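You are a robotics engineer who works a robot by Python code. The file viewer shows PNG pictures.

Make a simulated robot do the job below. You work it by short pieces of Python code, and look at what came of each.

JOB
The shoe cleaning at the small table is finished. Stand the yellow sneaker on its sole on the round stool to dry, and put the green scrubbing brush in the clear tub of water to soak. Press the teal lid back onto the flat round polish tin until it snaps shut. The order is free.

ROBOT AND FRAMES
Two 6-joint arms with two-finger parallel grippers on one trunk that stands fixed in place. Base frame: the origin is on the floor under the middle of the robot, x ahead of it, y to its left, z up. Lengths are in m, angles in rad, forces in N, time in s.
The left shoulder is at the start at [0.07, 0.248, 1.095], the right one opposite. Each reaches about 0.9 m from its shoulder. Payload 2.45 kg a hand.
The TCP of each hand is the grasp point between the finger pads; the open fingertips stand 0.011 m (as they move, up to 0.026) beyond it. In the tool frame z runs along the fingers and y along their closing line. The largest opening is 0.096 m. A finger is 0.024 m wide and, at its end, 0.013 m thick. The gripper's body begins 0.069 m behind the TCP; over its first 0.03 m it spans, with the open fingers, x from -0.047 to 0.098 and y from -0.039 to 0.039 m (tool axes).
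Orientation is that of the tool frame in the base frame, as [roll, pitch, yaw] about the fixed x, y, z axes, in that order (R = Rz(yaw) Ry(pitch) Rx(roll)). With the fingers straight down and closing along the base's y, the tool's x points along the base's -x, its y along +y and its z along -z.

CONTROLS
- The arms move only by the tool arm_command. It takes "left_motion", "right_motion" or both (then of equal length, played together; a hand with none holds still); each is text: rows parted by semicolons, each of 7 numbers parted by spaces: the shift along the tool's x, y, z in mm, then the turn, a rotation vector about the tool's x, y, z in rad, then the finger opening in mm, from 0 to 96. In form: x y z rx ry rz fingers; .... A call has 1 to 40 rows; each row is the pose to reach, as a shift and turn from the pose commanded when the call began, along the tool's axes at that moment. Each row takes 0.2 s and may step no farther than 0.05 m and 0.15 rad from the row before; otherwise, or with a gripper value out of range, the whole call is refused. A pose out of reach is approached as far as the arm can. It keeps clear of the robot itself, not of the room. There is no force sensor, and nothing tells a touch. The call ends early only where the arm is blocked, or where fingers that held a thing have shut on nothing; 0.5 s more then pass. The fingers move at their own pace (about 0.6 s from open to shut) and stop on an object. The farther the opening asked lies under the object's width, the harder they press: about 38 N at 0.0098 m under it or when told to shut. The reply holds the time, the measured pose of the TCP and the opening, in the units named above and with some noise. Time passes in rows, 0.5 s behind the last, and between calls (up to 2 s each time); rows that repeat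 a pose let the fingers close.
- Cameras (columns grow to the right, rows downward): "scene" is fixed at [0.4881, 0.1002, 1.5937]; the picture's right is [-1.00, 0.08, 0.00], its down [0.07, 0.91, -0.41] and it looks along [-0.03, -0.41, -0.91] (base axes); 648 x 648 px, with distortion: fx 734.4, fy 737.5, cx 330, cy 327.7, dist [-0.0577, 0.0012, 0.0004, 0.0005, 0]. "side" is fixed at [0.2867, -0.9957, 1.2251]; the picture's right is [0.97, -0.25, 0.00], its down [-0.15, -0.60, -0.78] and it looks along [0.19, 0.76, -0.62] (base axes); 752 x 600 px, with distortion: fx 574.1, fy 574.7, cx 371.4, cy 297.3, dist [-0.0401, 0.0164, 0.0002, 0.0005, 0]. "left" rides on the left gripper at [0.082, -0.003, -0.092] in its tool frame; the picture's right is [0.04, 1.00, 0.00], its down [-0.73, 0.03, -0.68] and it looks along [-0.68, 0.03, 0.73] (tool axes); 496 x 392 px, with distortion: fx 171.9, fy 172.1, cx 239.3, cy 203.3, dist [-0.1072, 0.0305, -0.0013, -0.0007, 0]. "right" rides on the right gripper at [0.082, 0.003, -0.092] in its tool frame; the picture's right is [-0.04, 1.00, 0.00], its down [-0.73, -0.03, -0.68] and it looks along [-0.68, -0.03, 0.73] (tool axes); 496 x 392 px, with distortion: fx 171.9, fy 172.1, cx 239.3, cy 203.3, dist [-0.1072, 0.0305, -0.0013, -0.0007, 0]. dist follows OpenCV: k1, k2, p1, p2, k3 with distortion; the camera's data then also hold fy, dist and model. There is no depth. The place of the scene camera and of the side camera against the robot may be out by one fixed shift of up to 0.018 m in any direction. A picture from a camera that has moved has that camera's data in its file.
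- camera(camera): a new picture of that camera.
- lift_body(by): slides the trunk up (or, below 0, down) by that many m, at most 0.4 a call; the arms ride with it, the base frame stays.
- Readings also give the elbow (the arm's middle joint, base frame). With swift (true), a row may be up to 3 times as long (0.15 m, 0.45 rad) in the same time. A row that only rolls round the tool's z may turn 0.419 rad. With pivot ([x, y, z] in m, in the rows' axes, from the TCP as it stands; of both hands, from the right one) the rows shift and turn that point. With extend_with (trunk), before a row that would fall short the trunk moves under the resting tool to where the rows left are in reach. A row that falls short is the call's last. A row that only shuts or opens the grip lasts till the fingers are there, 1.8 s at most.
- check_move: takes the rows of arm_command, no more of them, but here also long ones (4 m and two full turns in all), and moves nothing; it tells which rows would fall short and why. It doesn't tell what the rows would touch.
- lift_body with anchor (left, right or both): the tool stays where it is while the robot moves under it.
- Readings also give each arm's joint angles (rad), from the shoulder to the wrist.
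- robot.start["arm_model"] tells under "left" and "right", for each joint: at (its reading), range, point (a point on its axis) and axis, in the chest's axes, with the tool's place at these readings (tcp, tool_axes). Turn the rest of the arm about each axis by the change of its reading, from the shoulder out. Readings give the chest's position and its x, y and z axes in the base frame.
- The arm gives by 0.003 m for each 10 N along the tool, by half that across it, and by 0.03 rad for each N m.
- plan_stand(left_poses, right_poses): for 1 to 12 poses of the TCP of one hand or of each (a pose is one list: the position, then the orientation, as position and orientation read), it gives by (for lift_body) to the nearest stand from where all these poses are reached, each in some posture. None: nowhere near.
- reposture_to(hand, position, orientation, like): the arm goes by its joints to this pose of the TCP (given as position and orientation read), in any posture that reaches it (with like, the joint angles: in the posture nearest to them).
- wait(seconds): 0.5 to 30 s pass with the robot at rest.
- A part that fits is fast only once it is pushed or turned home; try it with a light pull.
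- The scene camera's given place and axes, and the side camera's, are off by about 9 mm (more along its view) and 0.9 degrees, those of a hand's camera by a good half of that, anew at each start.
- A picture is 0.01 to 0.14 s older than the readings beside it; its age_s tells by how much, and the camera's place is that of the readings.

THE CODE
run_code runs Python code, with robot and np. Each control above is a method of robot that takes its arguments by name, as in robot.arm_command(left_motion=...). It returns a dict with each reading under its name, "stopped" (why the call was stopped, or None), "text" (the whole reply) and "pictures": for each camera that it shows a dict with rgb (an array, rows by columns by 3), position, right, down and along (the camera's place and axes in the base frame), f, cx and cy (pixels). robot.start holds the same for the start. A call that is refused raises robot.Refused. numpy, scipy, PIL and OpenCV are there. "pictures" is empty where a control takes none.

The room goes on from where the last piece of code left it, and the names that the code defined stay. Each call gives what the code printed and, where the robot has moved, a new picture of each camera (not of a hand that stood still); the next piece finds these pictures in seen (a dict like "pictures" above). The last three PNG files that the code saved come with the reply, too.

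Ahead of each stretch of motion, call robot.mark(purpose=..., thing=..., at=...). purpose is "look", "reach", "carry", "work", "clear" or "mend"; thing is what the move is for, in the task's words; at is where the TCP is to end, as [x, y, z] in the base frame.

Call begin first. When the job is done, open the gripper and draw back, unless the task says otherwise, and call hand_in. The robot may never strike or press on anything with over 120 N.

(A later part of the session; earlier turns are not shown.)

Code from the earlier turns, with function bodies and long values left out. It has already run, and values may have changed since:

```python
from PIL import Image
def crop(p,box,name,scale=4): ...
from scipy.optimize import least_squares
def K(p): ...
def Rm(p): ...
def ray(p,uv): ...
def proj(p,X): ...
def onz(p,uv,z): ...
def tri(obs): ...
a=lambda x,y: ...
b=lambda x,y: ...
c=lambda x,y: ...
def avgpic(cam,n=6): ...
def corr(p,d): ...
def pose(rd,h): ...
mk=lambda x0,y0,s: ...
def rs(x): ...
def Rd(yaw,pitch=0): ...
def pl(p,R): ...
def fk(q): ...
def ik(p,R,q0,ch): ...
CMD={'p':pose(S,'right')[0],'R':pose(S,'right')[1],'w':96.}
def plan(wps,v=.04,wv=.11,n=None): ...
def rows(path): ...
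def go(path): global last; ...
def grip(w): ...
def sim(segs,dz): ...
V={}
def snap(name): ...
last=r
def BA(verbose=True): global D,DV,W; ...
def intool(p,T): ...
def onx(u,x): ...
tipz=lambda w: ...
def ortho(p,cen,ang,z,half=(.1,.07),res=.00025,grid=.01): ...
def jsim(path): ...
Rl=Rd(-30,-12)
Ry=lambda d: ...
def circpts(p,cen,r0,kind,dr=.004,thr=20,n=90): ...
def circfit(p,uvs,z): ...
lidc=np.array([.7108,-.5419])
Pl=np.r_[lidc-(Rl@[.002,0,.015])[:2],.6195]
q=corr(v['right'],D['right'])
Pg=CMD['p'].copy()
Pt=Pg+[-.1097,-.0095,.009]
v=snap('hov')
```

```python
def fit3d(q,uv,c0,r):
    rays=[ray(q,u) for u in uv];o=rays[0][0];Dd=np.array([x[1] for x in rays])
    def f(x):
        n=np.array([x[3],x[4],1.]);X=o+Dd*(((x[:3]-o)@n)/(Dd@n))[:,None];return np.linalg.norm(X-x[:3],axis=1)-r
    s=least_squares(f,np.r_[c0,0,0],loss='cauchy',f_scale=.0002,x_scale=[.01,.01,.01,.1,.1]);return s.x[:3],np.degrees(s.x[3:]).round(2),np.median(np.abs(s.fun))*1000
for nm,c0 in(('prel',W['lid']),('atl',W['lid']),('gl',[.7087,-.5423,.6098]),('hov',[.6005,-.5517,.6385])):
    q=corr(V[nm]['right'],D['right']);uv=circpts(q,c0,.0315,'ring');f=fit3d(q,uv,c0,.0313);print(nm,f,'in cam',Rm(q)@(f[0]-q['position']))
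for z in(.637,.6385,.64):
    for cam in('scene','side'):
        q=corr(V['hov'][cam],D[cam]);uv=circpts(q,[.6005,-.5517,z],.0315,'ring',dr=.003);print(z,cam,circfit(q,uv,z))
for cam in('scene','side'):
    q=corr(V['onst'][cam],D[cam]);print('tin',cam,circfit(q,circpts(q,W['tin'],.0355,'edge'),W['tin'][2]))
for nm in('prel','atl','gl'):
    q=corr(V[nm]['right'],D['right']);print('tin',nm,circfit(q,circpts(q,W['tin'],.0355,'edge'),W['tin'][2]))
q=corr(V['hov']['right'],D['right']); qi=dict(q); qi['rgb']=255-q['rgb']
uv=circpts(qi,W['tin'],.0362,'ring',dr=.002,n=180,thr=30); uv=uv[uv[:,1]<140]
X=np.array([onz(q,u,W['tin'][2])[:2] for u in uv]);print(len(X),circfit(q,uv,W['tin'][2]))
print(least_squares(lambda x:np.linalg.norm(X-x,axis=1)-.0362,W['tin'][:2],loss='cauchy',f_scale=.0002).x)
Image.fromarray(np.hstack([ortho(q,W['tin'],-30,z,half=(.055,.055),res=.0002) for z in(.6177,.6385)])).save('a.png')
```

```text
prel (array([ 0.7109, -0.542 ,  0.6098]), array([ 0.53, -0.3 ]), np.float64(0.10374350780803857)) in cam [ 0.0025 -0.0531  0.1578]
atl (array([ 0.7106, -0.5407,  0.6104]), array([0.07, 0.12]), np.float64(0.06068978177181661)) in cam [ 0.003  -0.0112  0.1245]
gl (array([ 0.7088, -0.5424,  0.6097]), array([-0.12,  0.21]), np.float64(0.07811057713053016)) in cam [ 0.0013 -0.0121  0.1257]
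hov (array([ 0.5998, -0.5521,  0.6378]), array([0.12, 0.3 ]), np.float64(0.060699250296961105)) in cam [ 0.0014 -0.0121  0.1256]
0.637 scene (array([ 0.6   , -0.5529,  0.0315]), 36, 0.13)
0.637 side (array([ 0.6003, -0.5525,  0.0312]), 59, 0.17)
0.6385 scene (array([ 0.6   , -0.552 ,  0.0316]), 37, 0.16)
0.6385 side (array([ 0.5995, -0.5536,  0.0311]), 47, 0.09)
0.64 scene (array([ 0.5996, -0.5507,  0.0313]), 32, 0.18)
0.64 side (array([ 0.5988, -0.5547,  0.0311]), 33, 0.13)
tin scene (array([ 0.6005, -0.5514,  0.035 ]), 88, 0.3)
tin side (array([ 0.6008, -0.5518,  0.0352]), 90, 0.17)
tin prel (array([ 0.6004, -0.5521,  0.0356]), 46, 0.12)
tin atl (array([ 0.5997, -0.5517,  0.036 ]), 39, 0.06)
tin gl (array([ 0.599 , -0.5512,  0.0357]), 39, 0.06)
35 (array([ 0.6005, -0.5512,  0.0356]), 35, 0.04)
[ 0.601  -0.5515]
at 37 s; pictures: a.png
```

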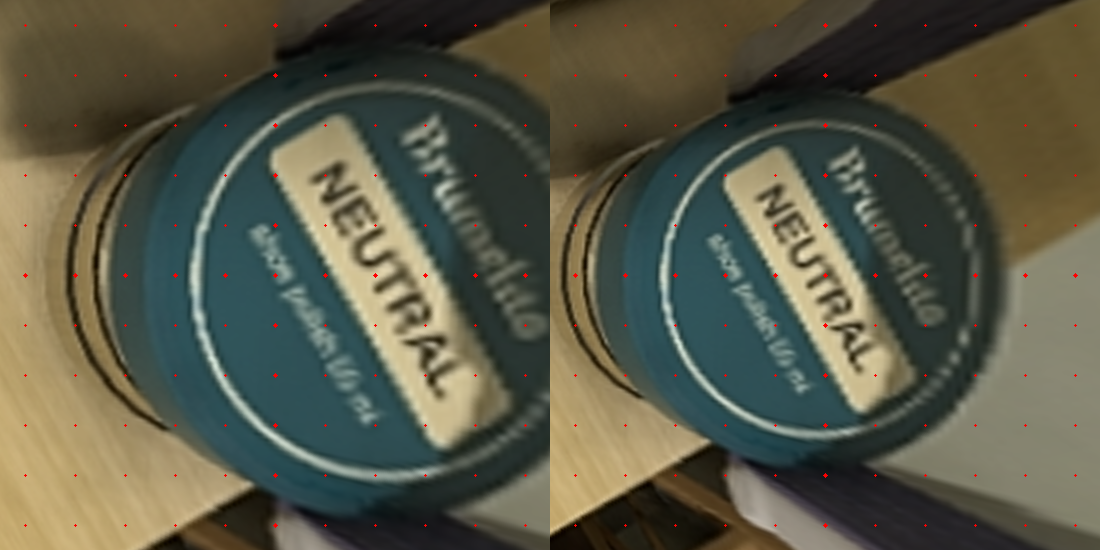

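```python
Ph=CMD['p']+[.0007,.0009,0]
def lidstate(nm,z0):
    v=V[nm];q=corr(v['right'],D['right']);c0=q['position']+Rm(q).T@[.0014,-.0121,.1256] if z0 is None else np.r_[W['tin'][:2],z0]
    uv=circpts(q,c0,.0315,'ring');f=fit3d(q,uv,c0,.0313);print(nm,f,'in cam',Rm(q)@(f[0]-q['position']))
    ob=[]
    for cam in('scene','side'):
        q=corr(v[cam],D[cam]);uv=circpts(q,f[0],.0315,'ring',dr=.003);g=circfit(q,uv,f[0][2]);print(cam,g);ob.append((q,proj(q,np.r_[g[0][:2],f[0][2]])[0]))
    print('fixed cams',tri(ob))
    crop(v['right'],(140,80,350,240),'a.png',6);crop(v['side'],(460,340,590,460),'b.png',8);crop(v['scene'],(180,160,290,260),'c.png',8)
robot.mark(purpose='carry',thing='teal lid',at=[float(x) for x in Ph-[0,0,.017]])
go(plan([(Ph-[0,0,.006],Rl,66),(Ph-[0,0,.017],Rl,66)],n=4)); snap('set'); lidstate('set',None)
```

```text
stopped None | pos [ 0.5984 -0.549   0.633 ] err mm [-2.4  0.9  0.3] rot err [0.0026 0.0013 0.0013] width 0.0779 t 38.3
set (array([ 0.5994, -0.5514,  0.622 ]), array([-0.02,  0.36]), np.float64(0.06959954819476914)) in cam [ 0.0014 -0.0121  0.1257]
scene (array([ 0.5997, -0.5518,  0.0315]), 32, 0.17)
side (array([ 0.5999, -0.5513,  0.0312]), 58, 0.17)
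fixed cams (array([ 0.5996, -0.5516,  0.6224]), [0.0, 0.0])
at 38 s; pictures: scene, right, side, a.png, b.png, c.png
```

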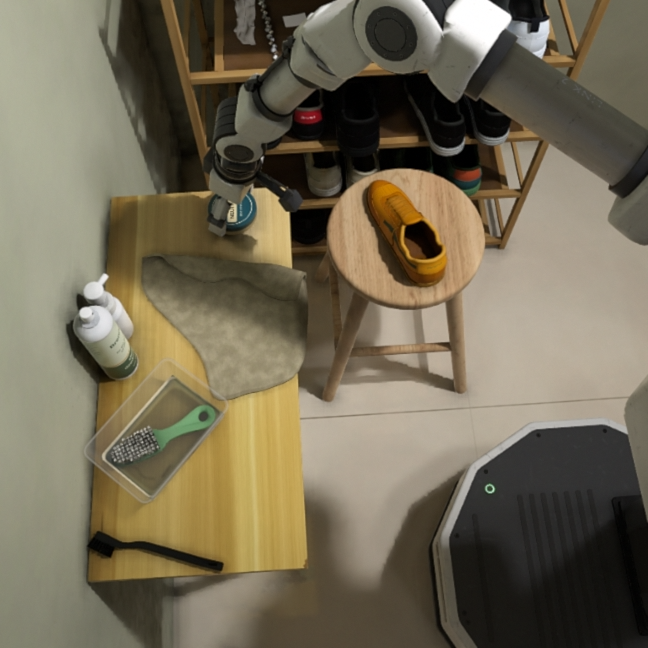

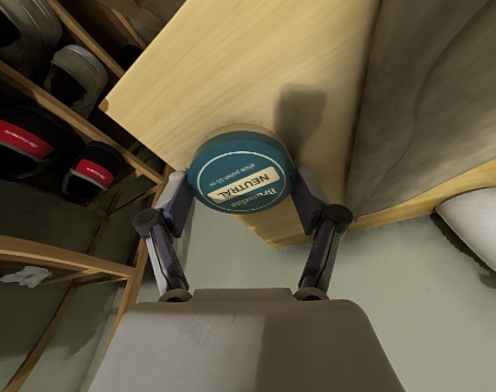

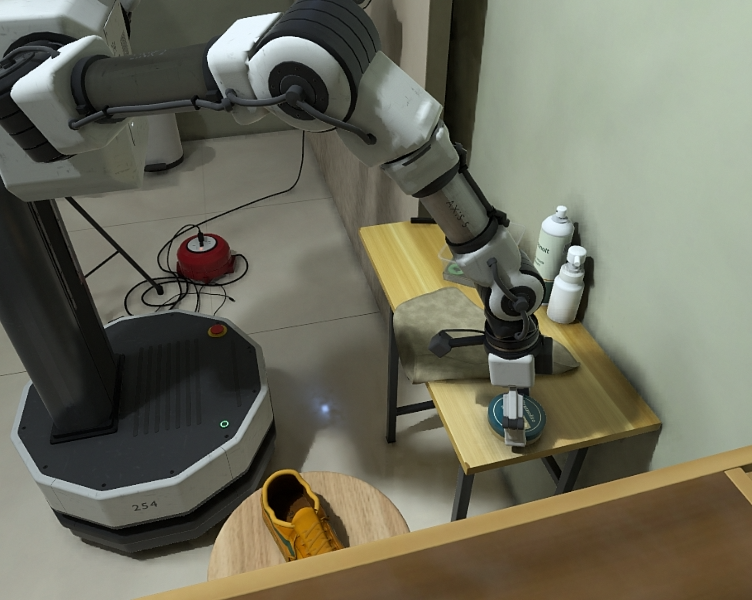

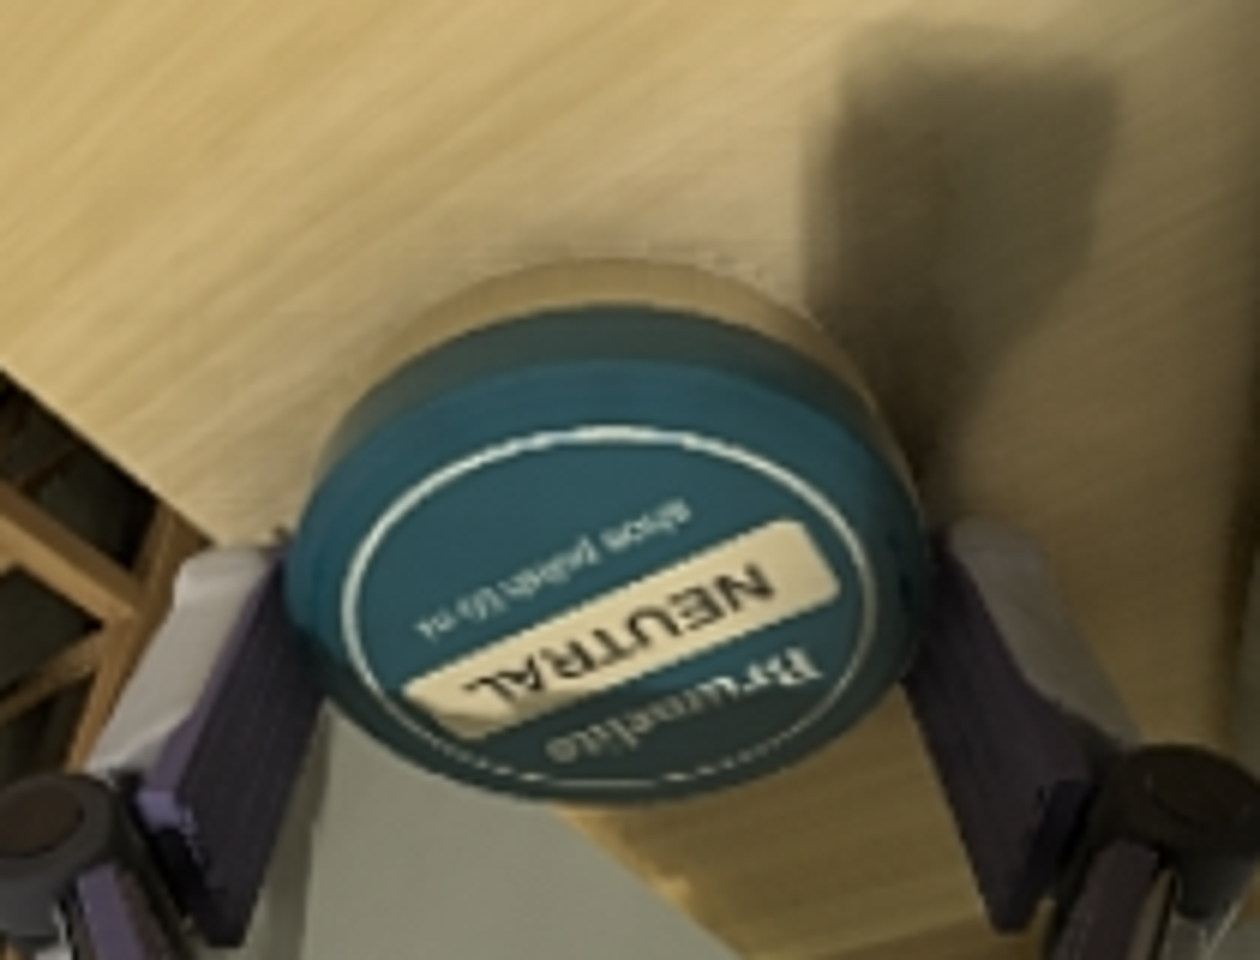

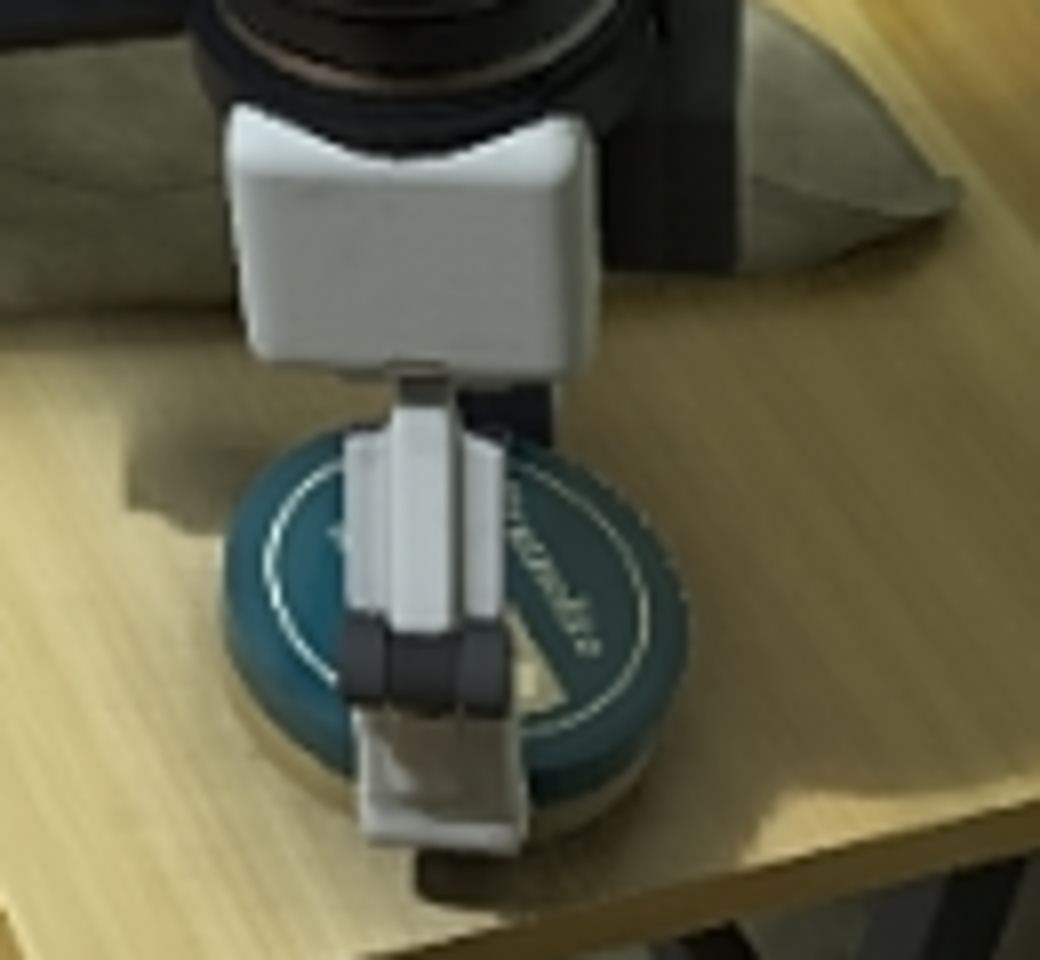

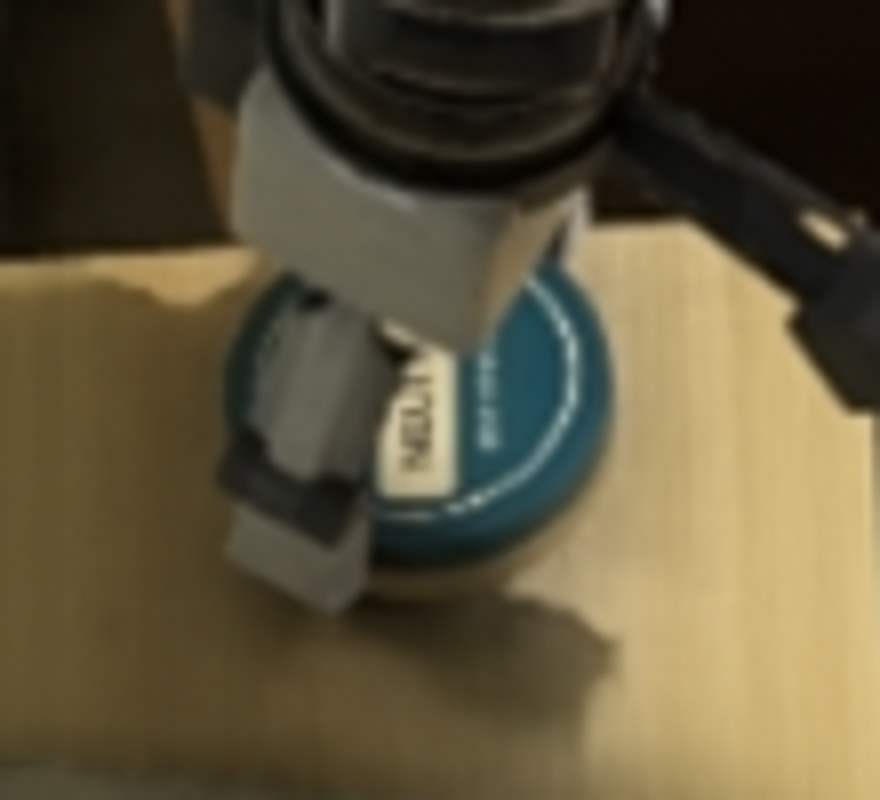

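```python
Pset=CMD['p'].copy()
robot.mark(purpose='work',thing='teal lid',at=[float(x) for x in Pset+[.001,0,-.003]])
go([(Pset+np.array([.0013,-.0003,-.013])*k,Rl,62) for k in(.3,.6,.85,1)]); snap('press'); lidstate('press',None)
```

```text
stopped None | pos [ 0.602  -0.5506  0.6242] err mm [-0.1 -0.4  4.5] rot err [-0.0018 -0.0019 -0.0001] width 0.0773 t 39.5
press (array([ 0.6023, -0.5529,  0.6168]), array([5.97, 0.04]), np.float64(0.1396824531843654)) in cam [ 0.0006 -0.0094  0.124 ]
scene (array([ 0.6016, -0.5539,  0.0314]), 30, 0.17)
side (array([ 0.6036, -0.5477,  0.0317]), 22, 0.14)
fixed cams (array([ 0.6012, -0.5509,  0.6213]), [0.0001, 0.0001])
at 40 s; pictures: scene, right, side, a.png, b.png, c.png
```

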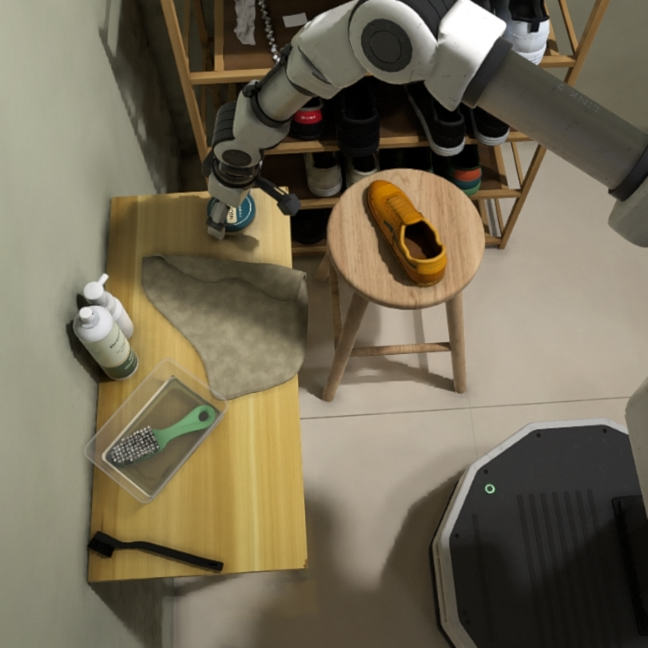

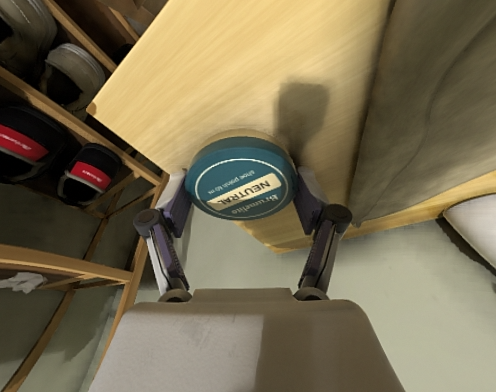

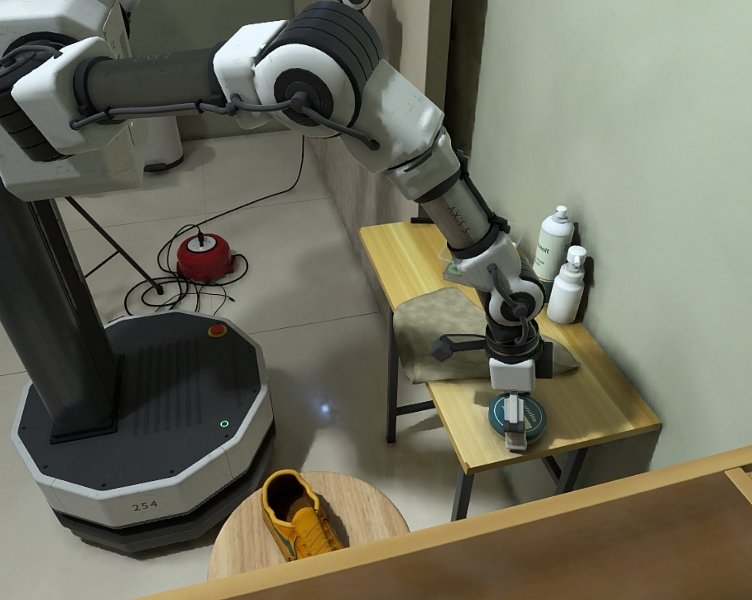

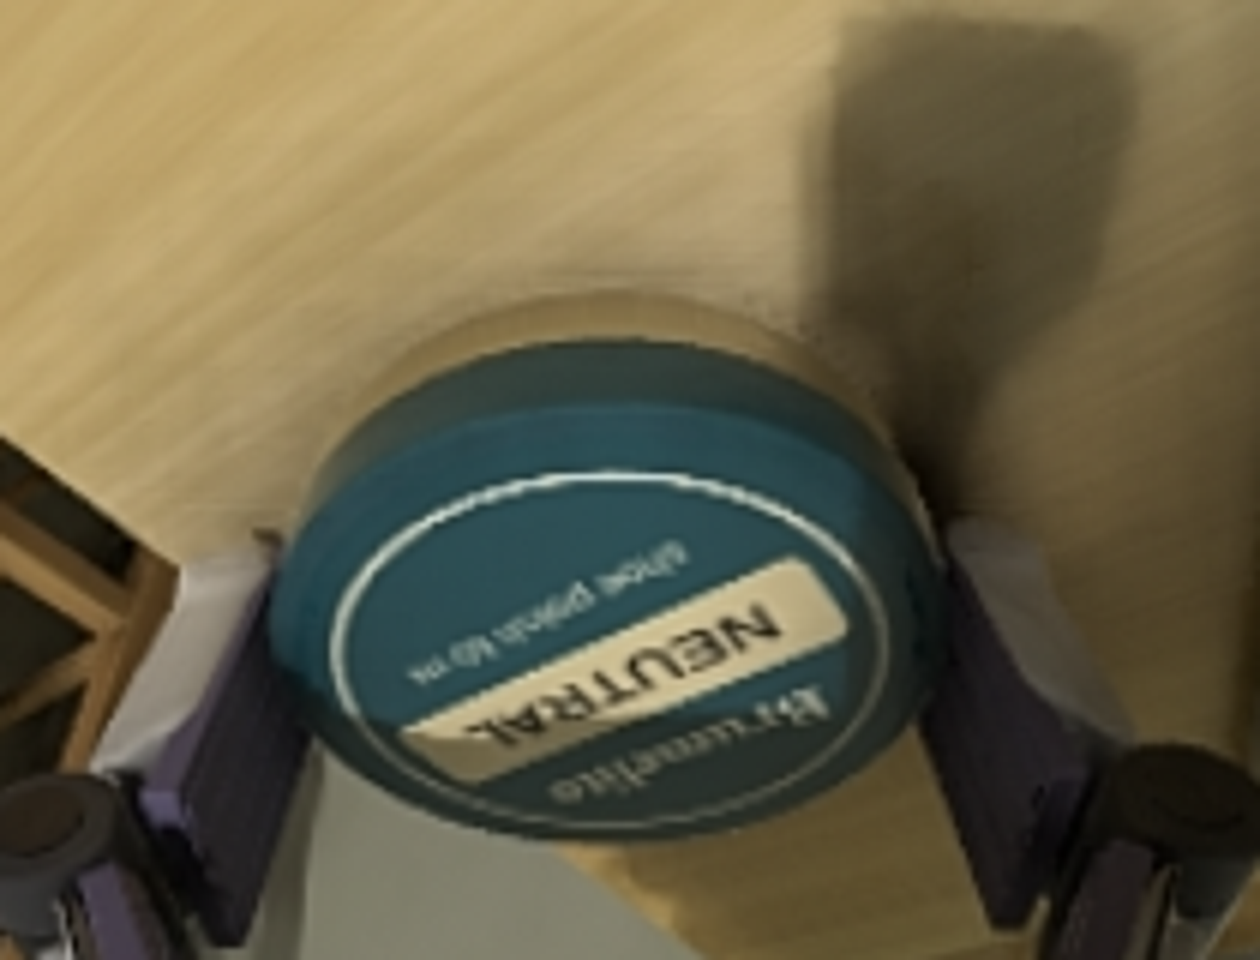

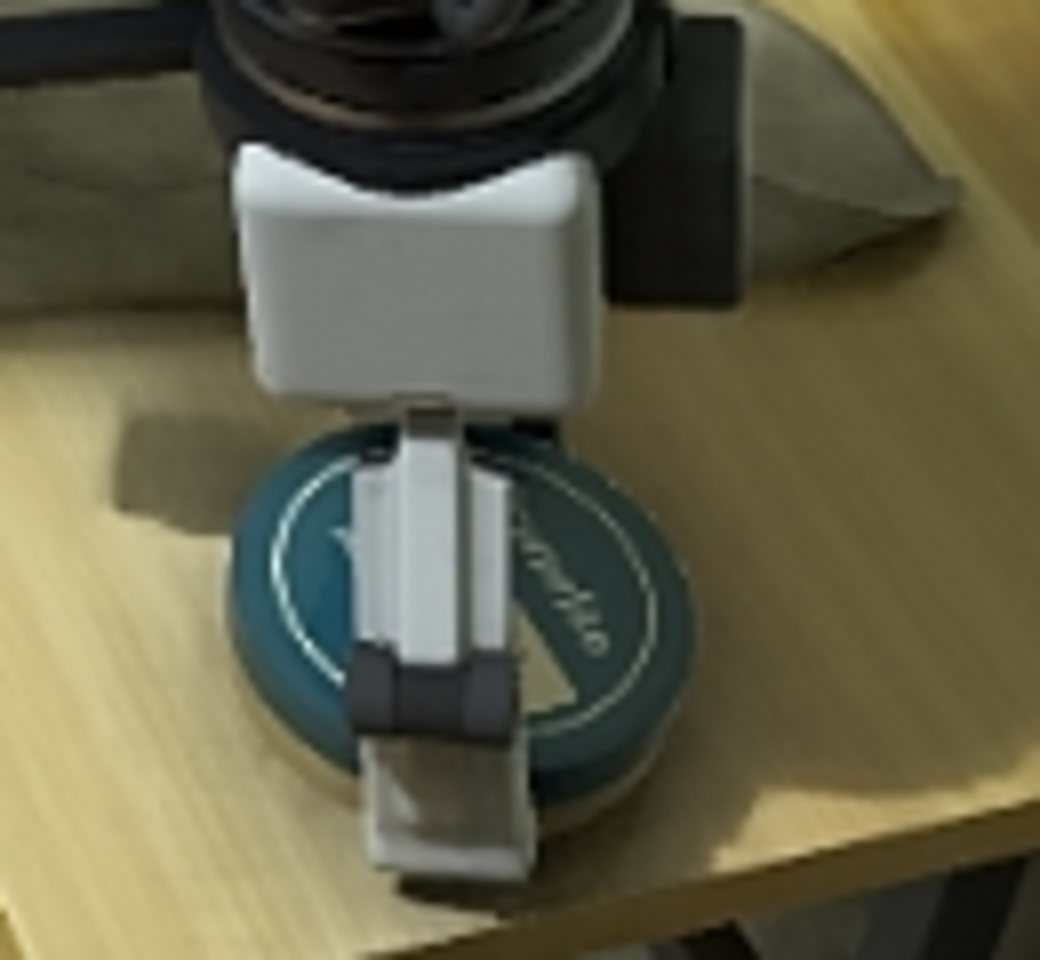

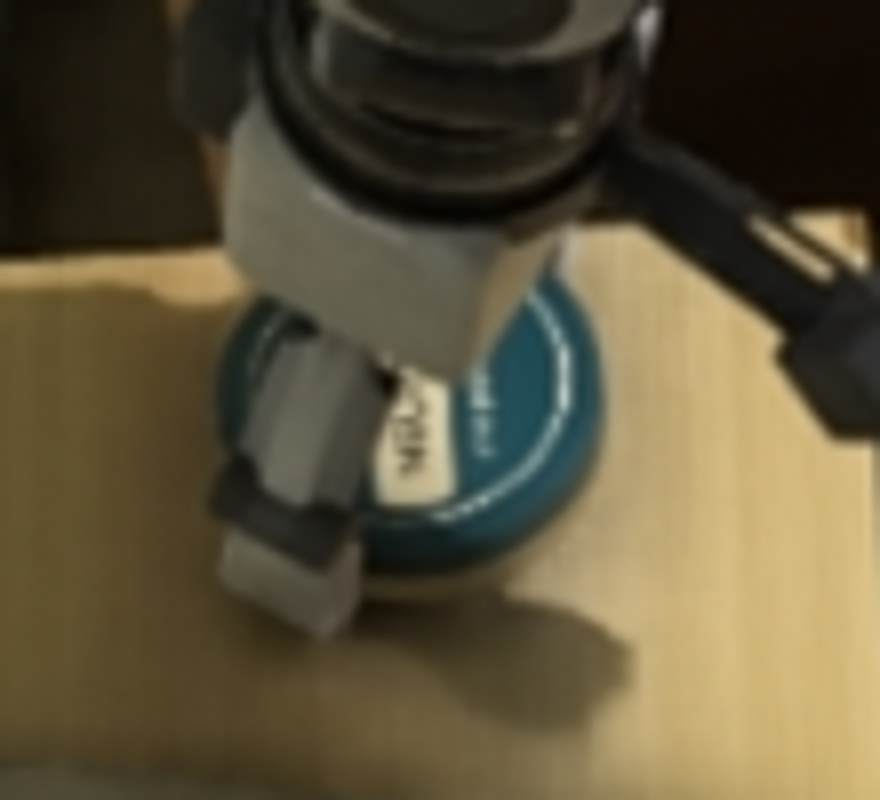

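```python
lidstate('press',.621)
def edgefit(q,uvs,cen):
    s=least_squares(lambda x:[np.linalg.norm(onz(q,u,x[0])[:2]-cen)-x[1] for u in uvs],[.61,.037]);return s.x,np.abs(s.fun).max()
ha=mk(140,80,6)
q=corr(V['hov']['right'],D['right']); qi=dict(q); qi['rgb']=255-q['rgb']
uv=circpts(qi,[.6005,-.5512,.6095],.037,'ring',dr=.002,n=180,thr=30); uv=uv[uv[:,1]<145]
print('shoulder',len(uv),edgefit(q,uv,[.6005,-.5512]))
print('base near point',[ (z,np.linalg.norm(onz(q,ha(615,190),z)[:2]-[.6005,-.5512])) for z in(.598,.599,.6)])
q=corr(V['press']['right'],D['right'])
Image.fromarray(np.hstack([ortho(corr(V['onst']['side'],D['side']),W['tin'],0,.6095,half=(.055,.055),res=.0002),ortho(corr(V['gl']['right'],D['right']),[.599,-.5512],0,.6095,half=(.055,.055),res=.0002)])).save('c.png')
for nm,us,cen in(('press',[(610,337),(450,375),(780,378),(340,470),(890,470)],None),('set',[(610,303),(450,343),(780,345)],None)):
    q=corr(V[nm]['right'],D['right']);c0=np.r_[W['tin'][:2],.6215];f=fit3d(q,circpts(q,c0,.0315,'ring'),c0,.0313)
    print(nm,f[0],[(z,round(np.linalg.norm(onz(q,ha(*us[0]),z)[:2]-f[0][:2]),4)) for z in(.608,.609,.61,.611,.612)])
```

```text
press (array([ 0.6013, -0.5514,  0.6216]), array([-0.13,  0.17]), np.float64(0.07337684133039424)) in cam [ 0.0014 -0.0065  0.1198]
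scene (array([ 0.6011, -0.5509,  0.0314]), 29, 0.18)
side (array([ 0.6012, -0.5512,  0.0312]), 61, 0.19)
fixed cams (array([ 0.6012, -0.5511,  0.6214]), [0.0001, 0.0001])
shoulder 48 (array([0.6106, 0.0371]), np.float64(0.0002565182032689059))
base near point [(0.598, np.float64(0.03630181465488734)), (0.599, np.float64(0.036788403532744575)), (0.6, np.float64(0.03727500088684233))]
press [ 0.6013 -0.5514  0.6216] [(0.608, np.float64(0.037)), (0.609, np.float64(0.0376)), (0.61, np.float64(0.0383)), (0.611, np.float64(0.039)), (0.612, np.float64(0.0396))]
set [ 0.5994 -0.5514  0.622 ] [(0.608, np.float64(0.037)), (0.609, np.float64(0.0376)), (0.61, np.float64(0.0382)), (0.611, np.float64(0.0389)), (0.612, np.float64(0.0395))]
at 40 s; pictures: a.png, b.png, c.png
```

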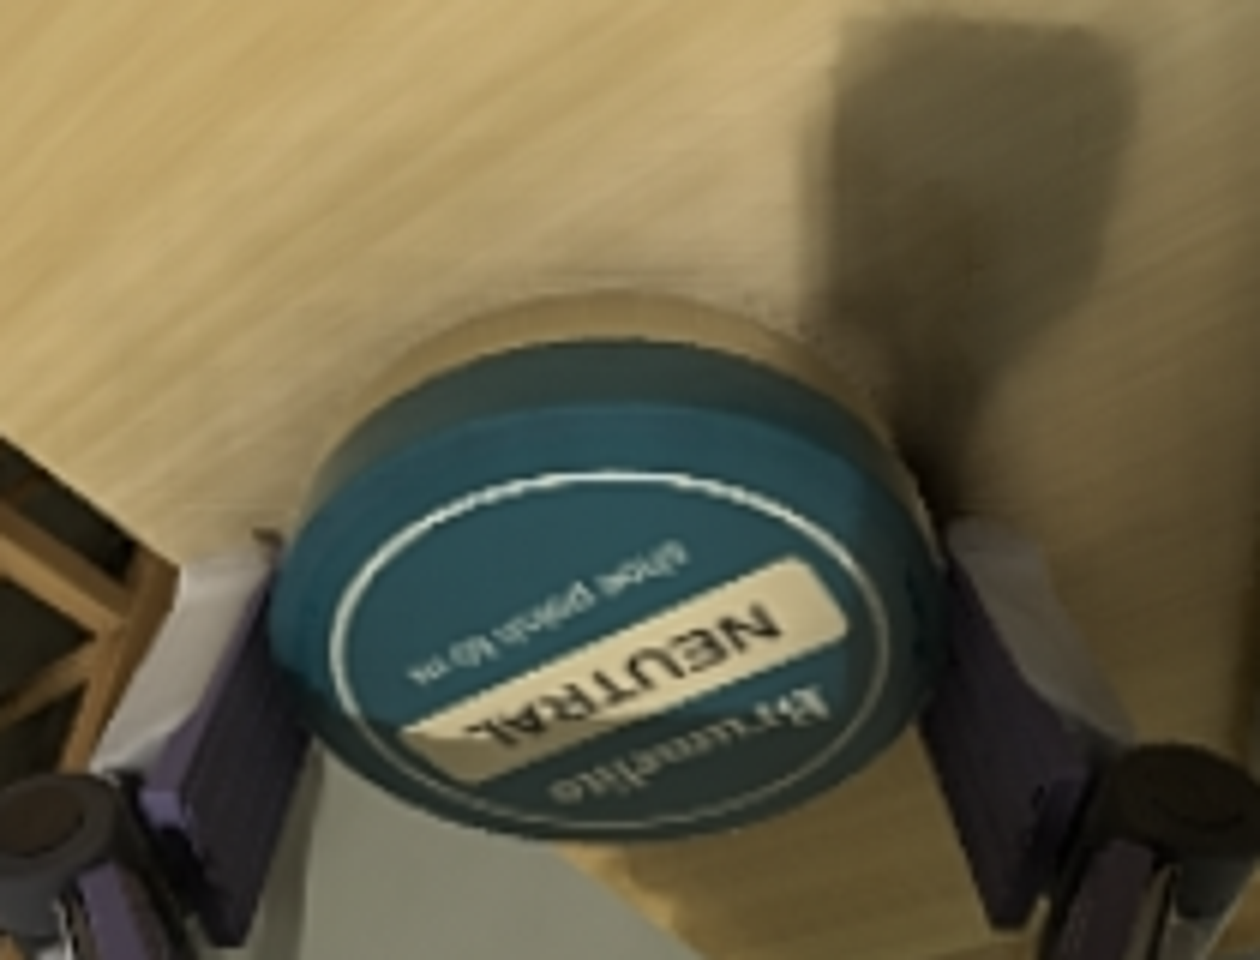

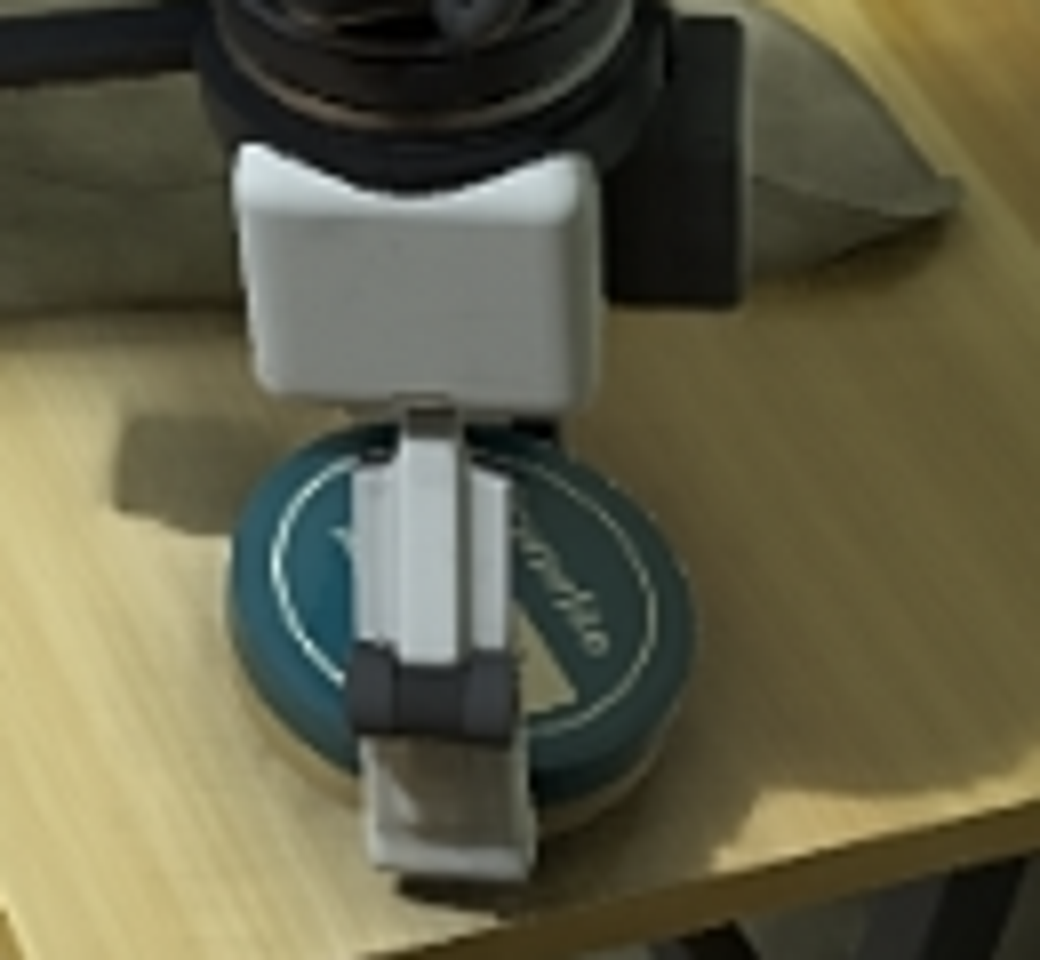

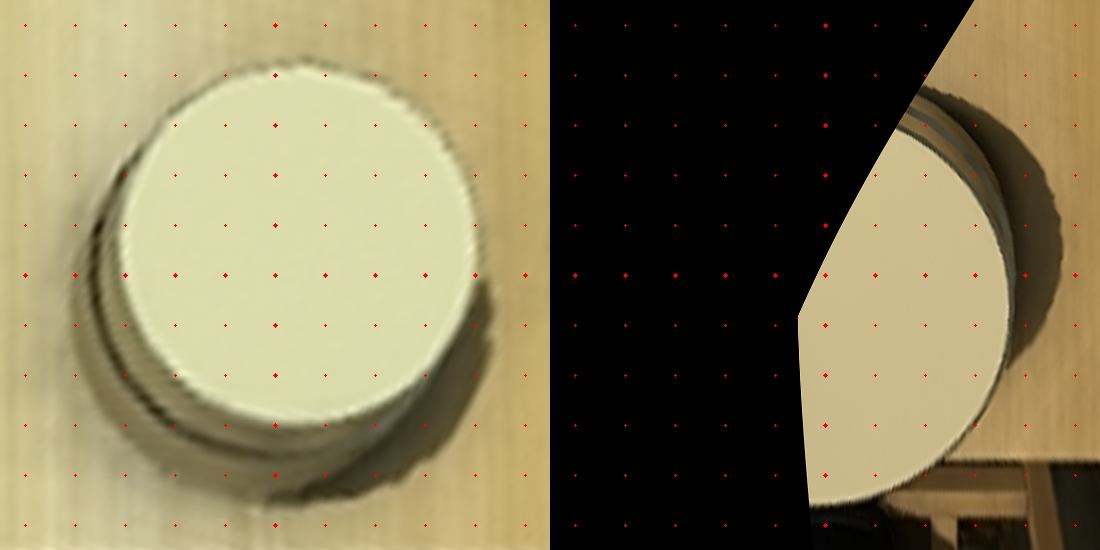

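```python
Pp=CMD['p'].copy(); Pu=np.r_[Pp[:2],.635]
robot.mark(purpose='work',thing='teal lid',at=[float(x) for x in Pu])
go(plan([(Pu,Rl,62)],n=4)); snap('pull'); lidstate('pull',.631)
```

```text
stopped None | pos [ 0.602  -0.5501  0.6346] err mm [-0.1  0.1 -0.4] rot err [ 0.0031  0.0022 -0.0017] width 0.0773 t 41.2
pull (array([ 0.6011, -0.5503,  0.6318]), array([-0.01,  0.02]), np.float64(0.08213742568751597)) in cam [ 0.0014 -0.0065  0.1199]
scene (array([ 0.601 , -0.5507,  0.0311]), 29, 0.22)
side (array([ 0.6007, -0.5518,  0.0312]), 53, 0.15)
fixed cams (array([ 0.6011, -0.5513,  0.631 ]), [0.0, 0.0])
at 41 s; pictures: scene, right, side, a.png, b.png, c.png
```

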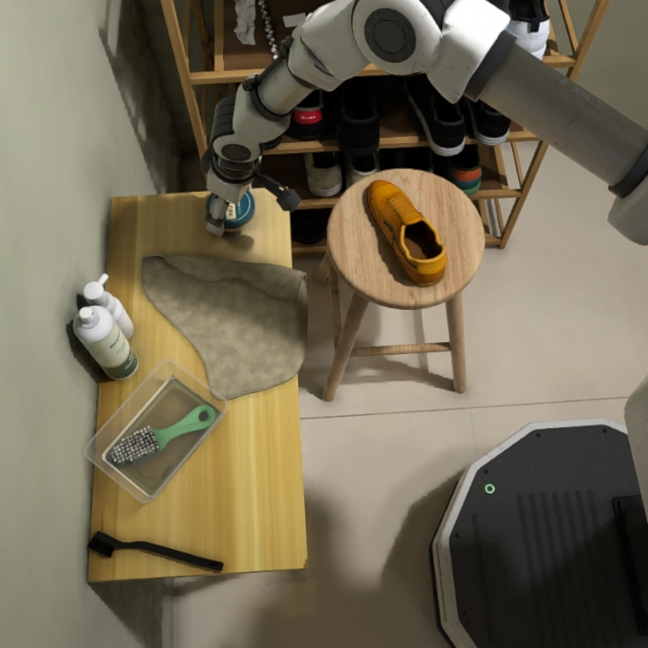

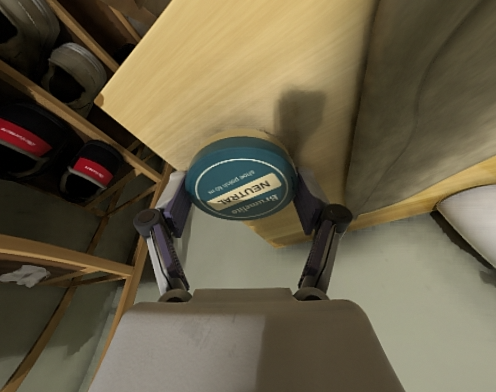

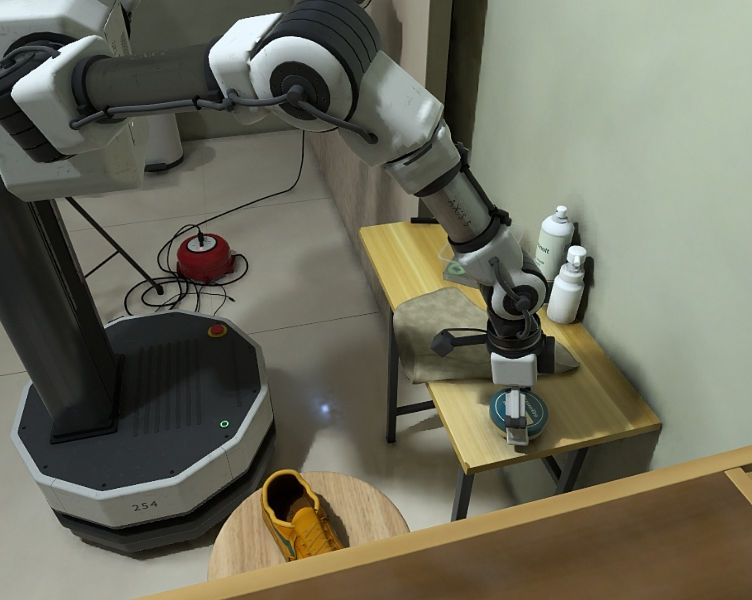

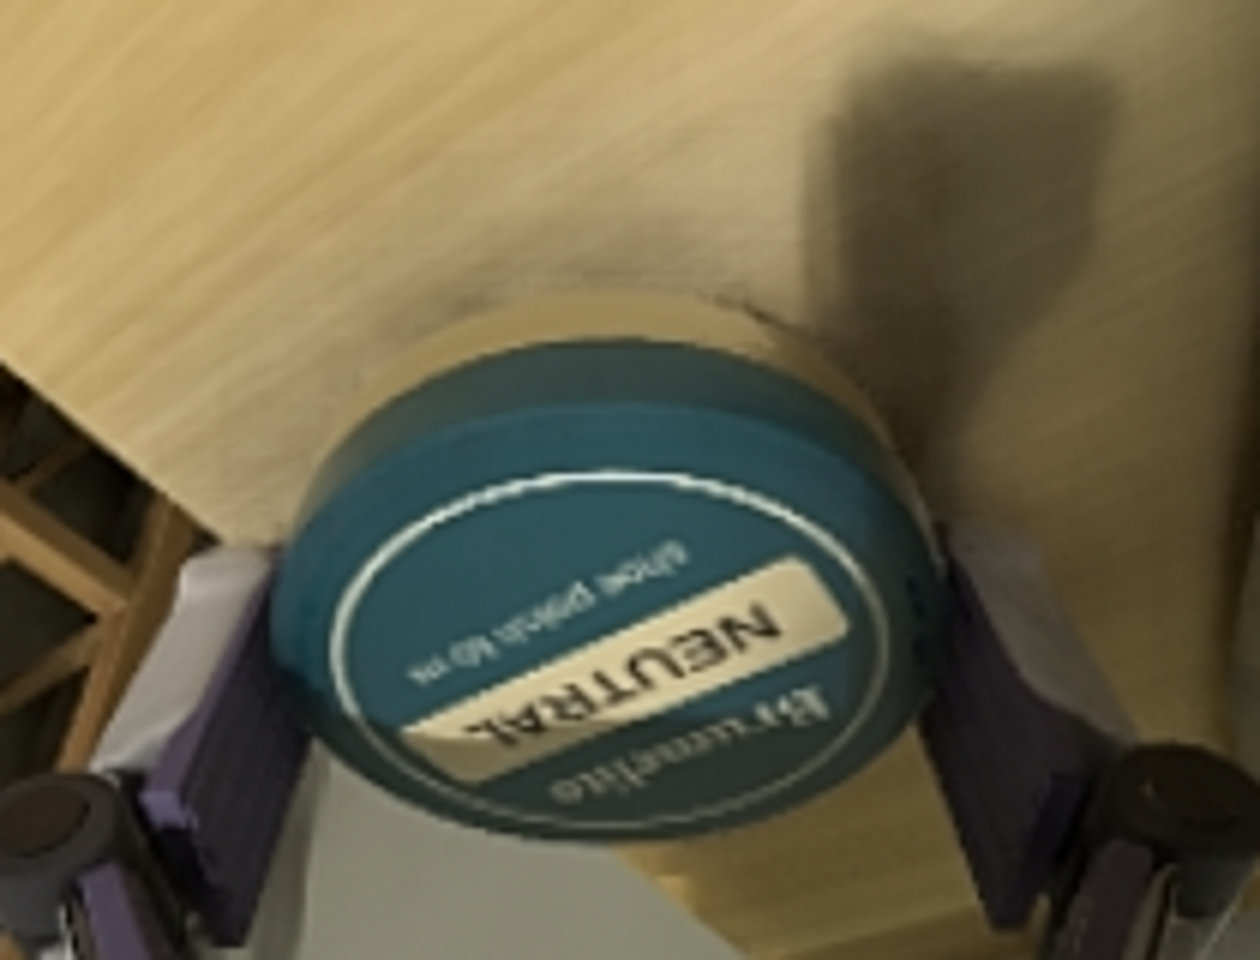

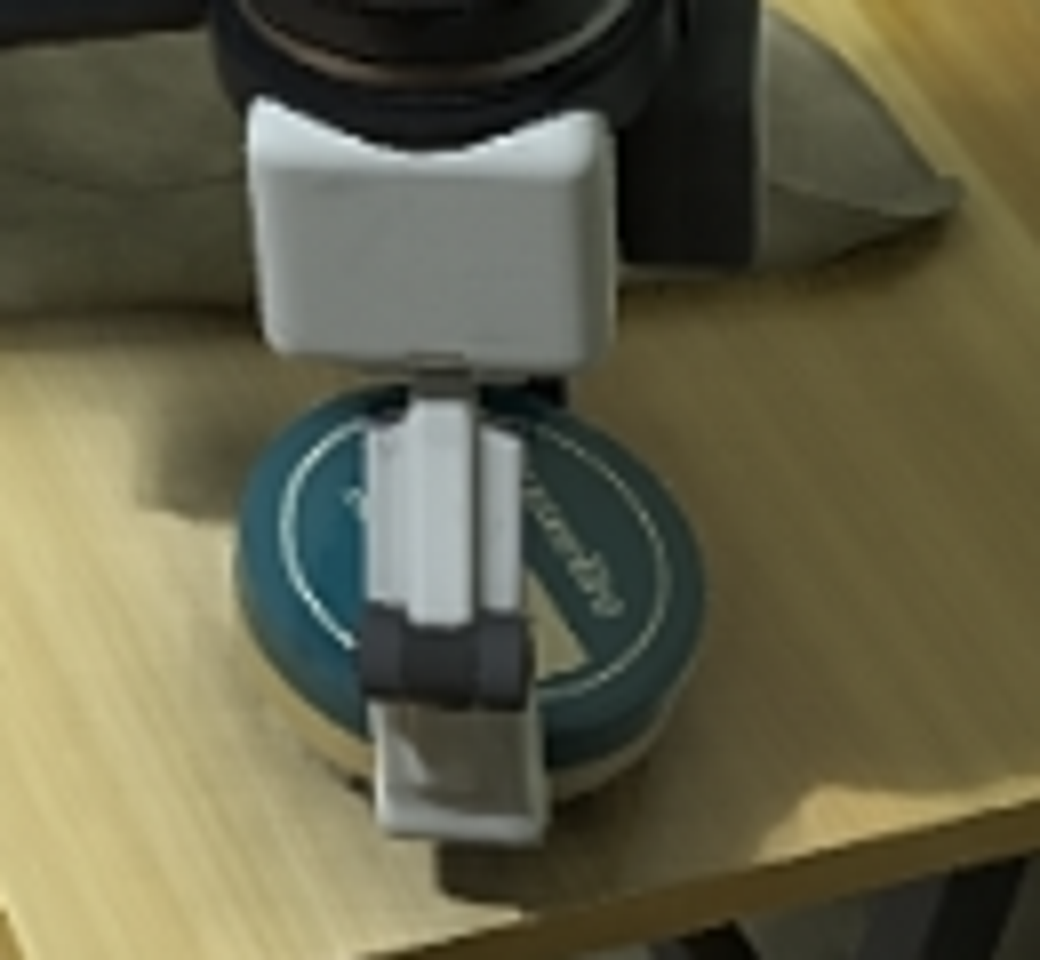

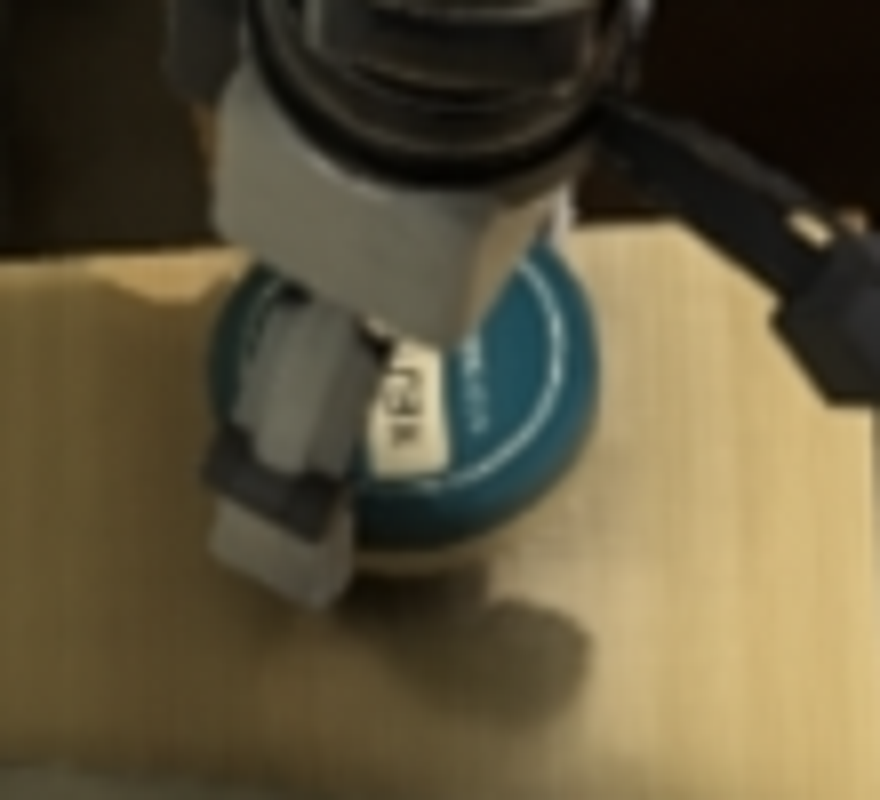

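```python
Pd=np.r_[Pu[:2],.6248]; Rv=Rd(-30); top=np.array([.6015,-.5513,.654]); bot=np.r_[top[:2],.633]
robot.mark(purpose='work',thing='teal lid',at=[float(x) for x in bot])
sv=dict(CMD)
p1=plan([(Pd,Rl,62)],n=3)+[(Pd,Rl,86)]
CMD.update(p=Pd,w=86)
p2=plan([(top,Rv,86)],n=3)+[(top,Rv,36)]
CMD.update(sv)
p3=[(top+(bot-top)*k,Rv,36) for k in(.3,.55,.8,1)]
ck=robot.check_move(right_motion=rows(p1+p2+p3))['text'];print(ck)
if 'every row' in ck:
    go(p1+p2+p3); snap('press2'); lidstate('press2',.621)
```

```text
every row is in reach
stopped None | pos [ 0.6011 -0.5508  0.647 ] err mm [-0.4  0.5 14. ] rot err [-0.0101 -0.0023  0.002 ] width 0.0375 t 45.0
press2 (array([ 0.602 , -0.5511,  0.6211]), array([ 0.54, -0.28]), np.float64(0.08594292777997642)) in cam [ 0.0018 -0.0214  0.1368]
scene (array([ 0.6014, -0.5514,  0.0311]), 31, 0.15)
side (array([ 0.6019, -0.5517,  0.0312]), 59, 0.15)
fixed cams (array([ 0.6016, -0.5516,  0.621 ]), [0.0002, 0.0002])
at 45 s; pictures: scene, right, side, a.png, b.png, c.png
```

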